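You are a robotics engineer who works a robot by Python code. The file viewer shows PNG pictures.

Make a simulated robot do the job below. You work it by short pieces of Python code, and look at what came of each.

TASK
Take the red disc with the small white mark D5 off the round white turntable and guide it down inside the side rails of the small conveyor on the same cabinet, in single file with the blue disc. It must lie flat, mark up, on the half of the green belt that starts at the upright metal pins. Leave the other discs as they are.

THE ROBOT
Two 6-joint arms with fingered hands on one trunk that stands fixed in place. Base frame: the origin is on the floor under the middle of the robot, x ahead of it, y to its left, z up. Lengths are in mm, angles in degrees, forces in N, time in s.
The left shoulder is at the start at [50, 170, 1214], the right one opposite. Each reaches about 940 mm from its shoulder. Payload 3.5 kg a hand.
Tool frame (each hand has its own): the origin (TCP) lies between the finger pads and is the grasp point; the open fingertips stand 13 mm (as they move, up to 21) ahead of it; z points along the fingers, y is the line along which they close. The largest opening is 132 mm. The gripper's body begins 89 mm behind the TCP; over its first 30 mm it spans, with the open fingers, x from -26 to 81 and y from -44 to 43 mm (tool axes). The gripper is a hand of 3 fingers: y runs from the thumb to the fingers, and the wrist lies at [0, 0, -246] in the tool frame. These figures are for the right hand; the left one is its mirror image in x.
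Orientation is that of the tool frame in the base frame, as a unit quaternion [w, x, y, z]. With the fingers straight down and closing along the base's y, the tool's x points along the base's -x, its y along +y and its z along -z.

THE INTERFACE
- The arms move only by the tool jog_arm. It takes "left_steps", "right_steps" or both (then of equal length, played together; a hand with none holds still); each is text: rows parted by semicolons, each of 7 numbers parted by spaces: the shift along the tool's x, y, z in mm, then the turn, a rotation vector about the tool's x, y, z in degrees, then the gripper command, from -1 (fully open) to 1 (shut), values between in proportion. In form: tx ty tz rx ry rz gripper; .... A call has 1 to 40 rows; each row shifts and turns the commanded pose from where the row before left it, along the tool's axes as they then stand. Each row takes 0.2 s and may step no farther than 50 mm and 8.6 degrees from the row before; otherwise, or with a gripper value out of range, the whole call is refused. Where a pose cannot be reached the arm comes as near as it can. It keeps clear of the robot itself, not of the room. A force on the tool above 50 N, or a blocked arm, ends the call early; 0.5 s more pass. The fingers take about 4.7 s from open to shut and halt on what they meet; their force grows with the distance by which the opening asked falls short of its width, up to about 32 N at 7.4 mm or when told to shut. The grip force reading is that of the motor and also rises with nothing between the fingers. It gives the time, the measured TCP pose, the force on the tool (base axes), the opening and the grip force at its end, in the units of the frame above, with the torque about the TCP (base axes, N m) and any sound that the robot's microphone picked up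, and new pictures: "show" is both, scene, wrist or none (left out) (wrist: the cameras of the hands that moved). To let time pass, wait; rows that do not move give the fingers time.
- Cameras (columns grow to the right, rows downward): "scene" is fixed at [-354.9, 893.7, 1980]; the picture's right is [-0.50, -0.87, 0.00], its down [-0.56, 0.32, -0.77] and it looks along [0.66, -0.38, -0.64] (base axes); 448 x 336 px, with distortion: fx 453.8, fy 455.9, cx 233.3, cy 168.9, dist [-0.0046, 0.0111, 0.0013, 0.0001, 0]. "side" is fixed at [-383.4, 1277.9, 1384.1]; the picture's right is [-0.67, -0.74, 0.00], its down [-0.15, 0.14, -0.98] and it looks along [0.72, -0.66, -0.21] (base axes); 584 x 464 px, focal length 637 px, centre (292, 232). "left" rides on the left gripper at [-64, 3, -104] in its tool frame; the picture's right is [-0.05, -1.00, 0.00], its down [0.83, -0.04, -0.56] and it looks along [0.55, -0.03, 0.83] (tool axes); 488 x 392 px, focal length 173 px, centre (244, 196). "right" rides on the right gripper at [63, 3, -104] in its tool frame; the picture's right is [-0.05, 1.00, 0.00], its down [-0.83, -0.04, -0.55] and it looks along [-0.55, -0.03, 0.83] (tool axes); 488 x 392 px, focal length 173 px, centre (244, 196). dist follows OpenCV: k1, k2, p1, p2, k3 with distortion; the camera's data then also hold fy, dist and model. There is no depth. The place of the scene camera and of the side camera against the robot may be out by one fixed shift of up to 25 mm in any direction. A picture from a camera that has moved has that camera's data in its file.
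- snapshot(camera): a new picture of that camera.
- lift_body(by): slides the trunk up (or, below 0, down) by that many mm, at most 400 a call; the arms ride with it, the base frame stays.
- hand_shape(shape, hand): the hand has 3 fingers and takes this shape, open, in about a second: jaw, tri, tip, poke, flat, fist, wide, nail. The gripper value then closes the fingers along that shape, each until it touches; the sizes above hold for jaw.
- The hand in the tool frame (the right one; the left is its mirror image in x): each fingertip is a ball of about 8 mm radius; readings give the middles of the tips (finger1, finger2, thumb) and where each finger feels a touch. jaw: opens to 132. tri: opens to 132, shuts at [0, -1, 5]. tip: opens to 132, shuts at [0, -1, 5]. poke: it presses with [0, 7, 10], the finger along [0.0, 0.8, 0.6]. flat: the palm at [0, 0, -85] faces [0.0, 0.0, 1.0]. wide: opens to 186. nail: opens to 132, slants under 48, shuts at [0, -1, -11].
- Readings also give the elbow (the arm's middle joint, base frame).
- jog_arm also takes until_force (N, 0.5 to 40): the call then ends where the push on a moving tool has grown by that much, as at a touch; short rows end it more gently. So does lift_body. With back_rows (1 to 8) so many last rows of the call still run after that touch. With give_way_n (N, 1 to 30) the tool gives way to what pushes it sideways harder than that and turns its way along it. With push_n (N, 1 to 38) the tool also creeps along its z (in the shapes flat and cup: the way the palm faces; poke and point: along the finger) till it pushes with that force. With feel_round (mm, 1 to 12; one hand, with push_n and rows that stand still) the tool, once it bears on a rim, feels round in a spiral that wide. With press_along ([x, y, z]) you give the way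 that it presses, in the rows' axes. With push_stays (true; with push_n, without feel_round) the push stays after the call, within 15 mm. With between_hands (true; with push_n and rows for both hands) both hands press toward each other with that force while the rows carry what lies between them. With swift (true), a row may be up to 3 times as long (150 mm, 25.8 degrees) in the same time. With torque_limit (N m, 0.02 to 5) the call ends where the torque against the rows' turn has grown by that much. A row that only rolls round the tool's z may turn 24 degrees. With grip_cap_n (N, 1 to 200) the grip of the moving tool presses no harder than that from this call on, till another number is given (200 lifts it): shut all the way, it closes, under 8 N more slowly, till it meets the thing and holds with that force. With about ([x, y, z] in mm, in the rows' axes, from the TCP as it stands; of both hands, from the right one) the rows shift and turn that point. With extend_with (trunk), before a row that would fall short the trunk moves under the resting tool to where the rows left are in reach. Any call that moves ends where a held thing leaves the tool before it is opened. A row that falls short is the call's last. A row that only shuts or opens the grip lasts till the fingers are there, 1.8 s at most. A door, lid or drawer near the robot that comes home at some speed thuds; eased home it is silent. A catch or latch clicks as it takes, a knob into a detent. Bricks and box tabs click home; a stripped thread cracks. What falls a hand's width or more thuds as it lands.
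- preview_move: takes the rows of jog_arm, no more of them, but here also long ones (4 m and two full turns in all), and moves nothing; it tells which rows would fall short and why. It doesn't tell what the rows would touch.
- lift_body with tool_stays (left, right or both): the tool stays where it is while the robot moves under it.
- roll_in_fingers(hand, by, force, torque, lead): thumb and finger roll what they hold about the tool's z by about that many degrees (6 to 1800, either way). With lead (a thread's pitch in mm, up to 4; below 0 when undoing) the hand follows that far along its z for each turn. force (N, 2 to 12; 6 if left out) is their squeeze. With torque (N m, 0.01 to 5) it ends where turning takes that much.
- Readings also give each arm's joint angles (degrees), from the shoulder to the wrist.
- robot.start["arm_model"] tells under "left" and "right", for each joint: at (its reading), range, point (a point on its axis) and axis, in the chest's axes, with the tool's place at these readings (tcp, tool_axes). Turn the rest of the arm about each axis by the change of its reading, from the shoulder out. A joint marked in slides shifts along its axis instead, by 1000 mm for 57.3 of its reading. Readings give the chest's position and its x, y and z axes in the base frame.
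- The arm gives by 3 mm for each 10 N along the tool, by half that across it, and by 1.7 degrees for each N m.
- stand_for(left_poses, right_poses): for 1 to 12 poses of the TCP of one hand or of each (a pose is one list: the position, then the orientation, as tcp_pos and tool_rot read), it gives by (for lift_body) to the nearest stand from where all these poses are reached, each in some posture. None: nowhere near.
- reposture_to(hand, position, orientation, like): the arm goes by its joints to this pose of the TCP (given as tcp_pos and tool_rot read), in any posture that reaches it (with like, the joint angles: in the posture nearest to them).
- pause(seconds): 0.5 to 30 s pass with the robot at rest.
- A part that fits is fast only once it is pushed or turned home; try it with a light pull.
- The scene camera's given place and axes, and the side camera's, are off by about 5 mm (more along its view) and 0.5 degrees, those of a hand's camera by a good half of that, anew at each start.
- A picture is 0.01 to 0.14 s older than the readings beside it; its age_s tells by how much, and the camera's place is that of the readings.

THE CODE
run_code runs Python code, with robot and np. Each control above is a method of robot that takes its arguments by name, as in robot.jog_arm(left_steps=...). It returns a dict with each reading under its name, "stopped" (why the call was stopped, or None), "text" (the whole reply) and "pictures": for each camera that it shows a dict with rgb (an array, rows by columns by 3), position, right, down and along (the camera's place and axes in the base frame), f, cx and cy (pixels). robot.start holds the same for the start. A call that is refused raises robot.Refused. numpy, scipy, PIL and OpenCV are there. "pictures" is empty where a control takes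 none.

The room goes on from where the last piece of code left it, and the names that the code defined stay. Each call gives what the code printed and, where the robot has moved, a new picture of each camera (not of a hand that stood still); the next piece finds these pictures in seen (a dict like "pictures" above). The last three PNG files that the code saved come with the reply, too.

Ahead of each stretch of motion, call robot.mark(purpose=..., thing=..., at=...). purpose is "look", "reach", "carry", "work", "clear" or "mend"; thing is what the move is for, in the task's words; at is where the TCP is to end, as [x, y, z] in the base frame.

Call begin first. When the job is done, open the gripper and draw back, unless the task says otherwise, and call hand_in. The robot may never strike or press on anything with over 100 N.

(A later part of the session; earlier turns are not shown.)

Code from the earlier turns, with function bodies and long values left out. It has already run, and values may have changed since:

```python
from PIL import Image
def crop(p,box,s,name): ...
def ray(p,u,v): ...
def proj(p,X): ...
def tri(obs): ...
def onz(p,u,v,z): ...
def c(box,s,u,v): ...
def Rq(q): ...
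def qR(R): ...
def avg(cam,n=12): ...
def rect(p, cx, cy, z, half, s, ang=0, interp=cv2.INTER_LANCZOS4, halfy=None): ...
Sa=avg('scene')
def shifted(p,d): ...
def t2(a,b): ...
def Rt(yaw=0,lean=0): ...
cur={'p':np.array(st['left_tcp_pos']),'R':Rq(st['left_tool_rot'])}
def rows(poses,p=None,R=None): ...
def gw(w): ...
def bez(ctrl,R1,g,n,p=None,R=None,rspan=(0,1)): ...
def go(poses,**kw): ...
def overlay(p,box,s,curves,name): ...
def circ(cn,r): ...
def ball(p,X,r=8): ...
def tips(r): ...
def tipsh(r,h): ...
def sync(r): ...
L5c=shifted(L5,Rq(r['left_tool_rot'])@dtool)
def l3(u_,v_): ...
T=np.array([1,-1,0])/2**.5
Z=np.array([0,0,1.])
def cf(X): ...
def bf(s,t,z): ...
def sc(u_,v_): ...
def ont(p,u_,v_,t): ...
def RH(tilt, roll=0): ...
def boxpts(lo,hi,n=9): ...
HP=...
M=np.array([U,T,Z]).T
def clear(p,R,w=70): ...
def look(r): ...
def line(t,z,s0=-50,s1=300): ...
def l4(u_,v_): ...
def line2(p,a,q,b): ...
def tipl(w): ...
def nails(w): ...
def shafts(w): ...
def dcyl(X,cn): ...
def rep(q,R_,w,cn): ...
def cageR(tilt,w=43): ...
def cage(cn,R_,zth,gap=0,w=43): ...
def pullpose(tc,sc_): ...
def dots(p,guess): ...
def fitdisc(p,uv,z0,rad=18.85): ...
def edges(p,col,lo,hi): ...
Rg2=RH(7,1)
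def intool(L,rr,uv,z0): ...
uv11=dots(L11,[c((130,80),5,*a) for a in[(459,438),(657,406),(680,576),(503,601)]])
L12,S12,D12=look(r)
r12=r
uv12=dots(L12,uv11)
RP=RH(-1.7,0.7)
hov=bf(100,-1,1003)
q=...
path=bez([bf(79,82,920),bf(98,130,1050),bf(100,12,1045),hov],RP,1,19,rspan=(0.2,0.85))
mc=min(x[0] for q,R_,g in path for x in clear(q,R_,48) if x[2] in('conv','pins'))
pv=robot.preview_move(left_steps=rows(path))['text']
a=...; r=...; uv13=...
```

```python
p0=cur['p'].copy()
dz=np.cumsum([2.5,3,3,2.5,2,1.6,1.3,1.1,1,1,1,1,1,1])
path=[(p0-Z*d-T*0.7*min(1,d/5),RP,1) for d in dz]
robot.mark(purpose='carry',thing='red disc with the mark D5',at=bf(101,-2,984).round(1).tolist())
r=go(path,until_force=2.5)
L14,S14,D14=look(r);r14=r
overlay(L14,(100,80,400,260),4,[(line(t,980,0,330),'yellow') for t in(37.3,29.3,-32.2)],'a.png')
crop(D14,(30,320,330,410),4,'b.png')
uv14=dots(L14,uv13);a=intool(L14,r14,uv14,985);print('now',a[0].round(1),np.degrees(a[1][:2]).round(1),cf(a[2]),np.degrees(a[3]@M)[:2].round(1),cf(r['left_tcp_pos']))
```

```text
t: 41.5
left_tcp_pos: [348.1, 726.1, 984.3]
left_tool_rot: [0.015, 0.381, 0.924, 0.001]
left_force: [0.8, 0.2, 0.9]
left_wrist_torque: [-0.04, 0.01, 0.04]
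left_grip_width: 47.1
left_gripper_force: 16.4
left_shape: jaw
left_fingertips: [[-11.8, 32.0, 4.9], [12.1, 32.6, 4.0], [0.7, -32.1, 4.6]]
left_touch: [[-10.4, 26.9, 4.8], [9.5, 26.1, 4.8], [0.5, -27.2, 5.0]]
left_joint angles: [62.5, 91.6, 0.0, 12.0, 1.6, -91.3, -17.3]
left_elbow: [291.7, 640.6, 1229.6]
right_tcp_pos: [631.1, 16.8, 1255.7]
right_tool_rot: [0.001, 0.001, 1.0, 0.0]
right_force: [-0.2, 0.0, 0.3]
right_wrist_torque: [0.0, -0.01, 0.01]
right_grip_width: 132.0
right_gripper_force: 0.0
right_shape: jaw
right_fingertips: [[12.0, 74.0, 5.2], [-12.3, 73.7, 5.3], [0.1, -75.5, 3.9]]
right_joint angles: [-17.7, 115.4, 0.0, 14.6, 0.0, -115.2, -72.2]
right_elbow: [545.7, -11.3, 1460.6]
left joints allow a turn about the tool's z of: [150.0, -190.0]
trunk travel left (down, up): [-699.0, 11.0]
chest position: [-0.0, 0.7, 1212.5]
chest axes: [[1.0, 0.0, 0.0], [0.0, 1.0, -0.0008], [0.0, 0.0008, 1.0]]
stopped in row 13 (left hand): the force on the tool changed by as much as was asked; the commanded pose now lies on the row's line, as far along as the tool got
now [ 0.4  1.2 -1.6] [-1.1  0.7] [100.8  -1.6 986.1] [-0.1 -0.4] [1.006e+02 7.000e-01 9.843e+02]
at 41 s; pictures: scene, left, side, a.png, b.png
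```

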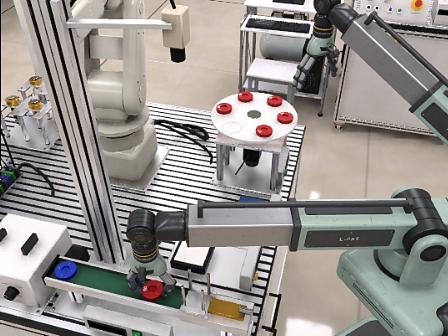

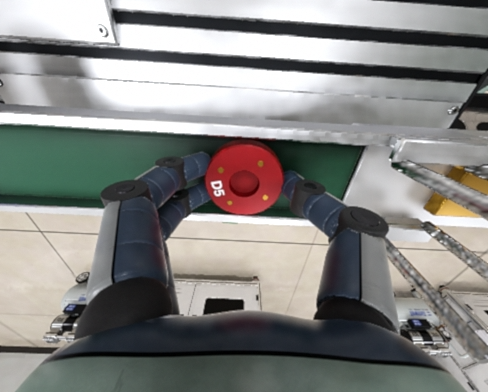

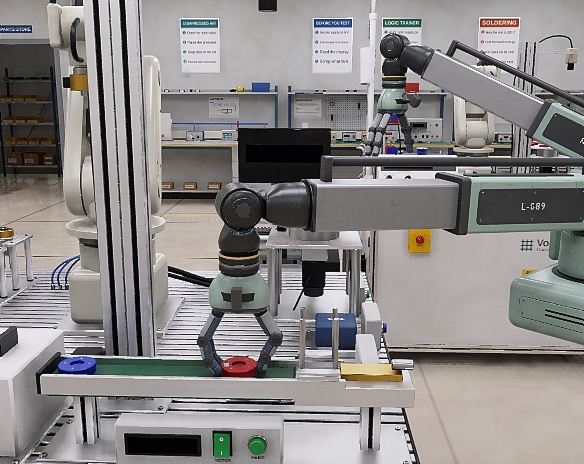

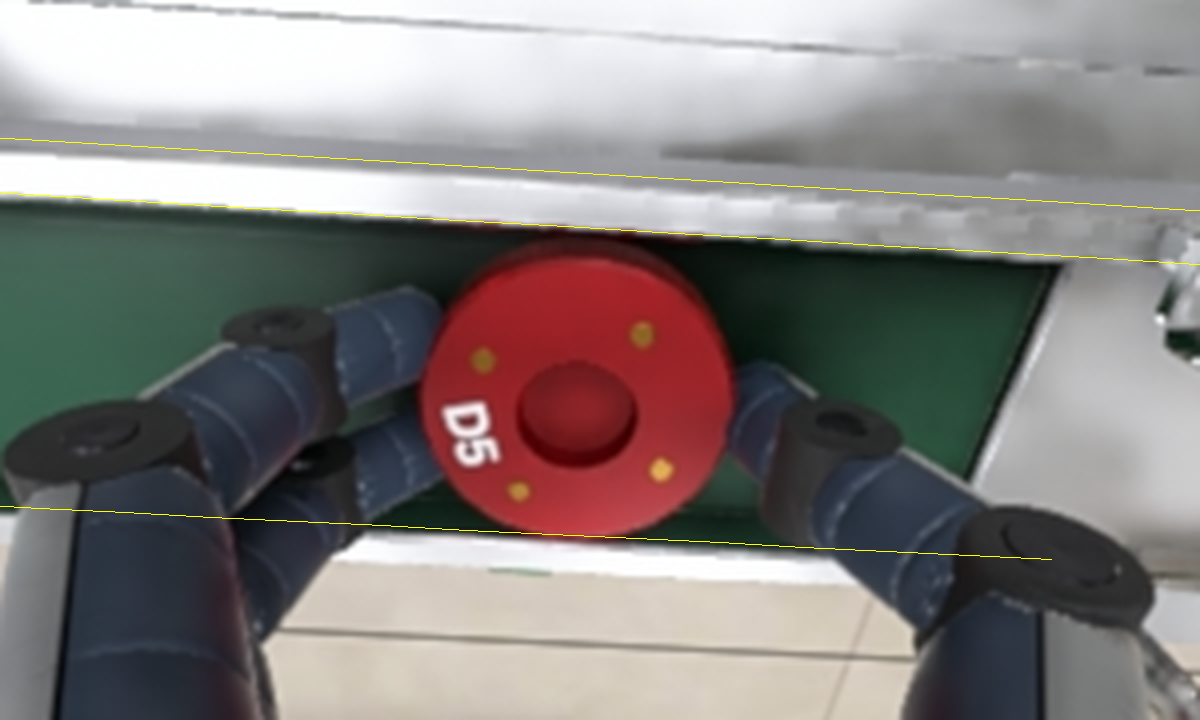

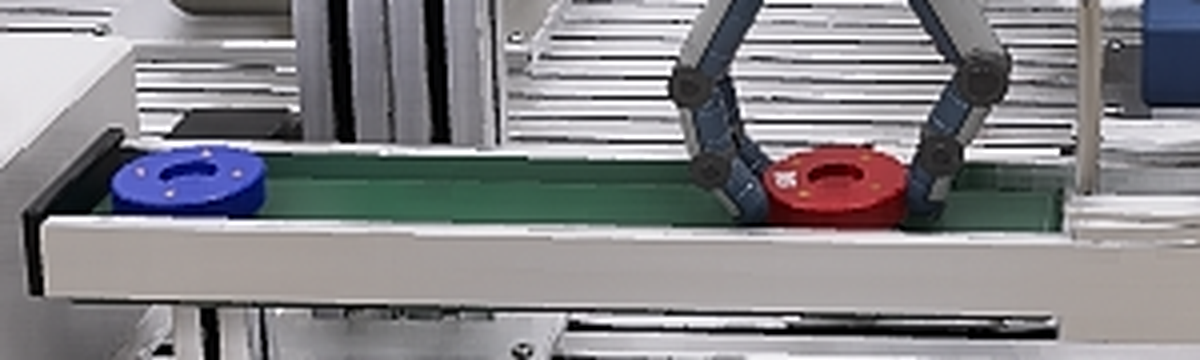

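```python
cur['p']=bf(100.6,-1.3,984.4);cur['R']=RP
p0=cur['p'].copy()
end=bf(110,60,1125)
up=bez([p0+Z*60,bf(106,10,1100),end],RP,gw(68),12)
up=[(q,R_,gw(68) if q[2]<1040 else -1) for q,R_,g in up]
path=[(p0,RP,gw(68))]+up
print(robot.preview_move(left_steps=rows(path))['text'])
robot.mark(purpose='clear',thing='red disc with the mark D5',at=end.round(1).tolist())
r=go(path)
L15,S15,D15=look(r)
crop(L15,(0,60,488,260),3,'a.png')
crop(D15,(20,300,430,464),3,'b.png')
Image.fromarray(np.hstack([Sa['rgb'],S15['rgb']])).resize((1792,672),Image.LANCZOS).save('c.png')
```

```text
every row is in reach
left fingertips at the last pose, as now bent (base frame): [[429.0, 703.0, 1120.0], [412.0, 720.0, 1119.0], [375.0, 667.0, 1120.0]]
t: 45.3
left_tcp_pos: [398.2, 690.1, 1124.2]
left_tool_rot: [0.015, 0.382, 0.924, 0.002]
left_force: [-0.1, 0.1, 0.5]
left_wrist_torque: [0.01, -0.01, -0.01]
left_grip_width: 131.2
left_gripper_force: 0.2
left_shape: jaw
left_fingertips: [[-11.5, 74.3, 4.5], [11.7, 74.7, 5.1], [0.2, -74.9, 4.1]]
left_joint angles: [56.8, 104.2, 0.0, 12.7, 1.6, -103.6, -11.2]
left_elbow: [336.7, 607.9, 1349.0]
right_tcp_pos: [631.2, 16.8, 1255.7]
right_tool_rot: [0.001, 0.001, 1.0, 0.0]
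right_force: [-0.9, -0.7, -0.1]
right_wrist_torque: [-0.02, 0.01, 0.01]
right_grip_width: 132.0
right_gripper_force: 0.1
right_shape: jaw
right_fingertips: [[12.0, 74.0, 5.2], [-12.3, 73.7, 5.3], [0.1, -75.5, 3.9]]
right_joint angles: [-17.7, 115.4, 0.0, 14.6, 0.0, -115.2, -72.2]
right_elbow: [545.7, -11.3, 1460.6]
left joints allow a turn about the tool's z of: [160.0, -180.0]
trunk travel left (down, up): [-699.0, 11.0]
chest position: [0.1, 0.6, 1212.5]
chest axes: [[1.0, 0.0, -0.0001], [0.0, 1.0, -0.0008], [0.0001, 0.0008, 1.0]]
at 45 s; pictures: scene, left, side, a.png, b.png, c.png
```

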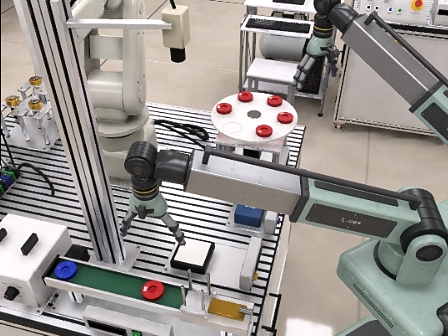

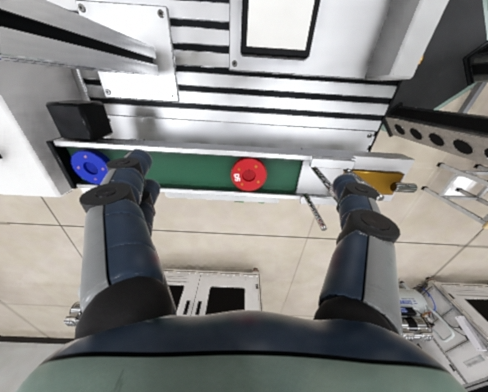

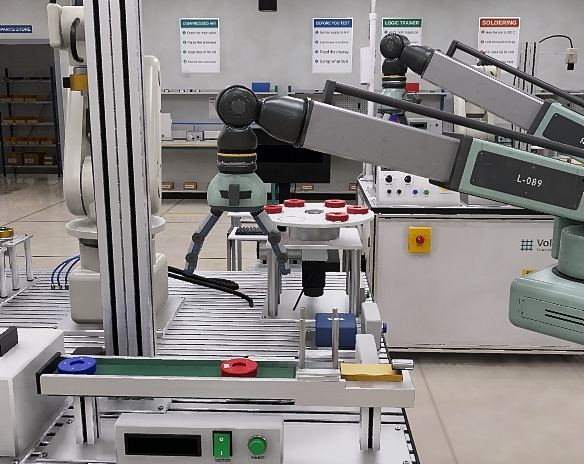

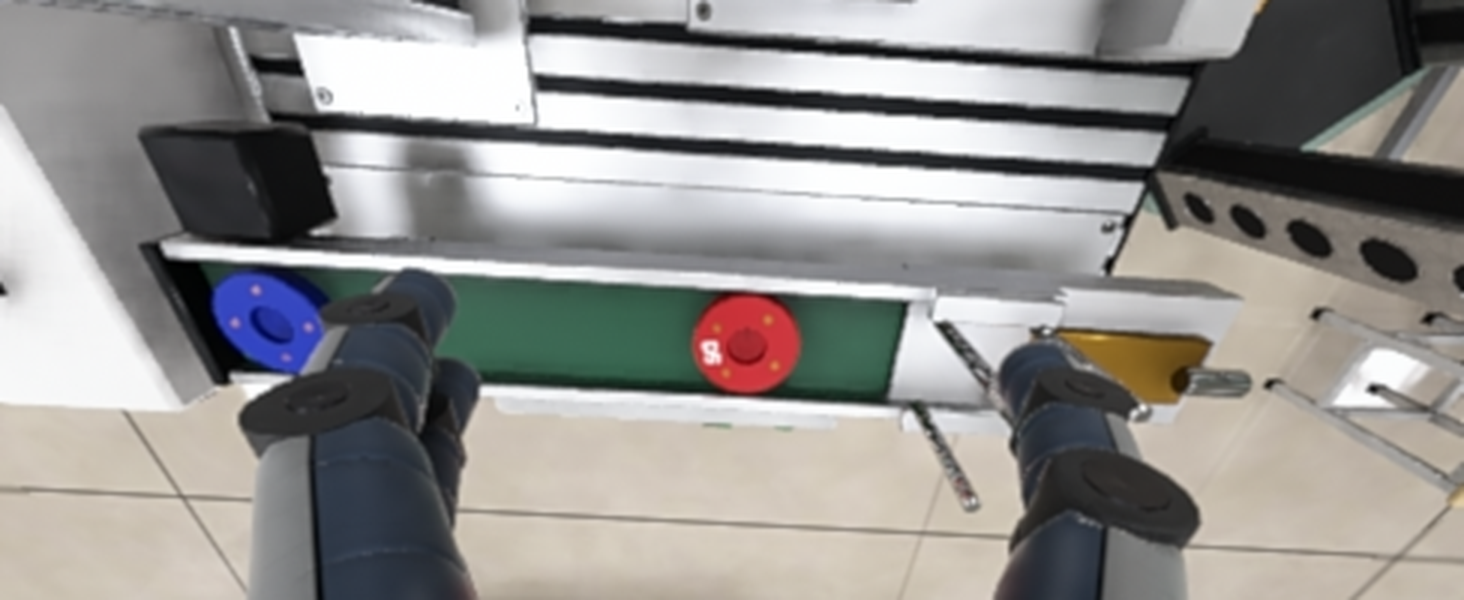

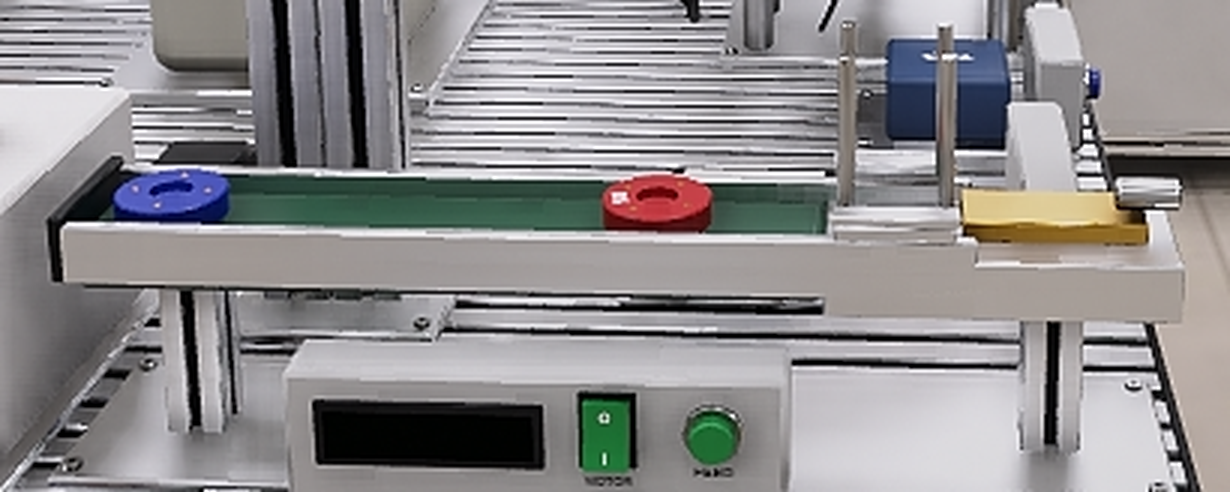

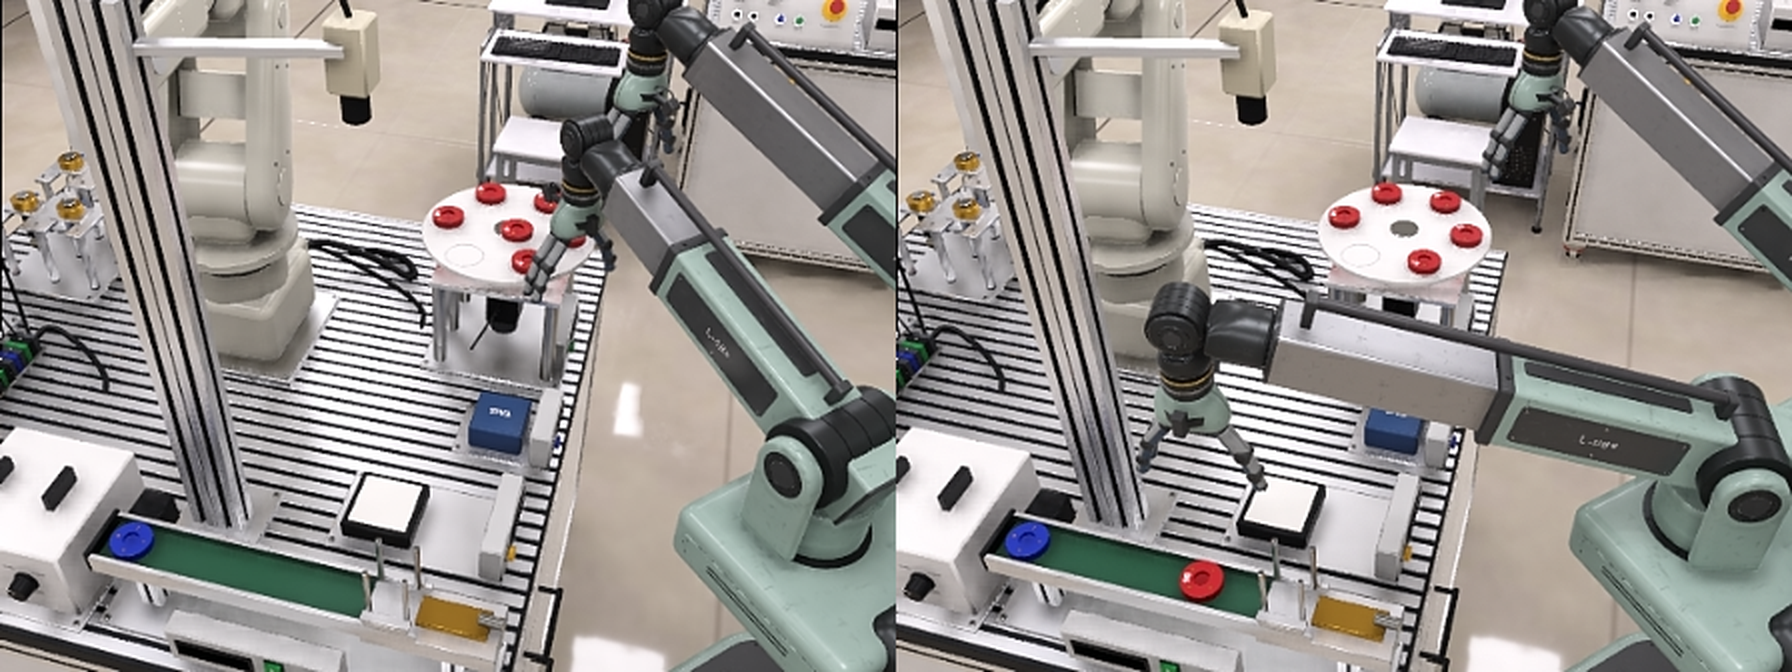

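```python
for n,a,b in[('D5',(747,345),(657,193)),('blue',(271,324),(171,185))]:
    X,e=tri([(L15,*c((0,60),3,*a)),(D15,*c((20,300),3,*b))]);print(n,cf(X),e)
print('belt ends',cf(onz(L15,*c((0,60),3,897,350),972)),cf(onz(L15,*c((0,60),3,203,272),972)))
uv=dots(L15,[c((0,60),3,*a) for a in[(717,328),(768,320),(774,365),(726,373)]]);m,nn,e=fitdisc(L15,uv,984);print(cf(m),np.degrees(nn@M)[:2].round(1),e)
```

```text
D5 [100.    5.1 986.9] [2.7, 2.7]
blue [345.8   1.9 987.9] [0.0, 0.0]
belt ends [ 1.95e+01 -1.00e-01  9.72e+02] [384.4  21.5 972. ]
[102.6   1.6 983.2] [-0.4 -0.2] 0.03072954044148446
at 45 s; pictures: none, as the robot has not moved
```

Request:
hand_in()

```text
Handed in.
```

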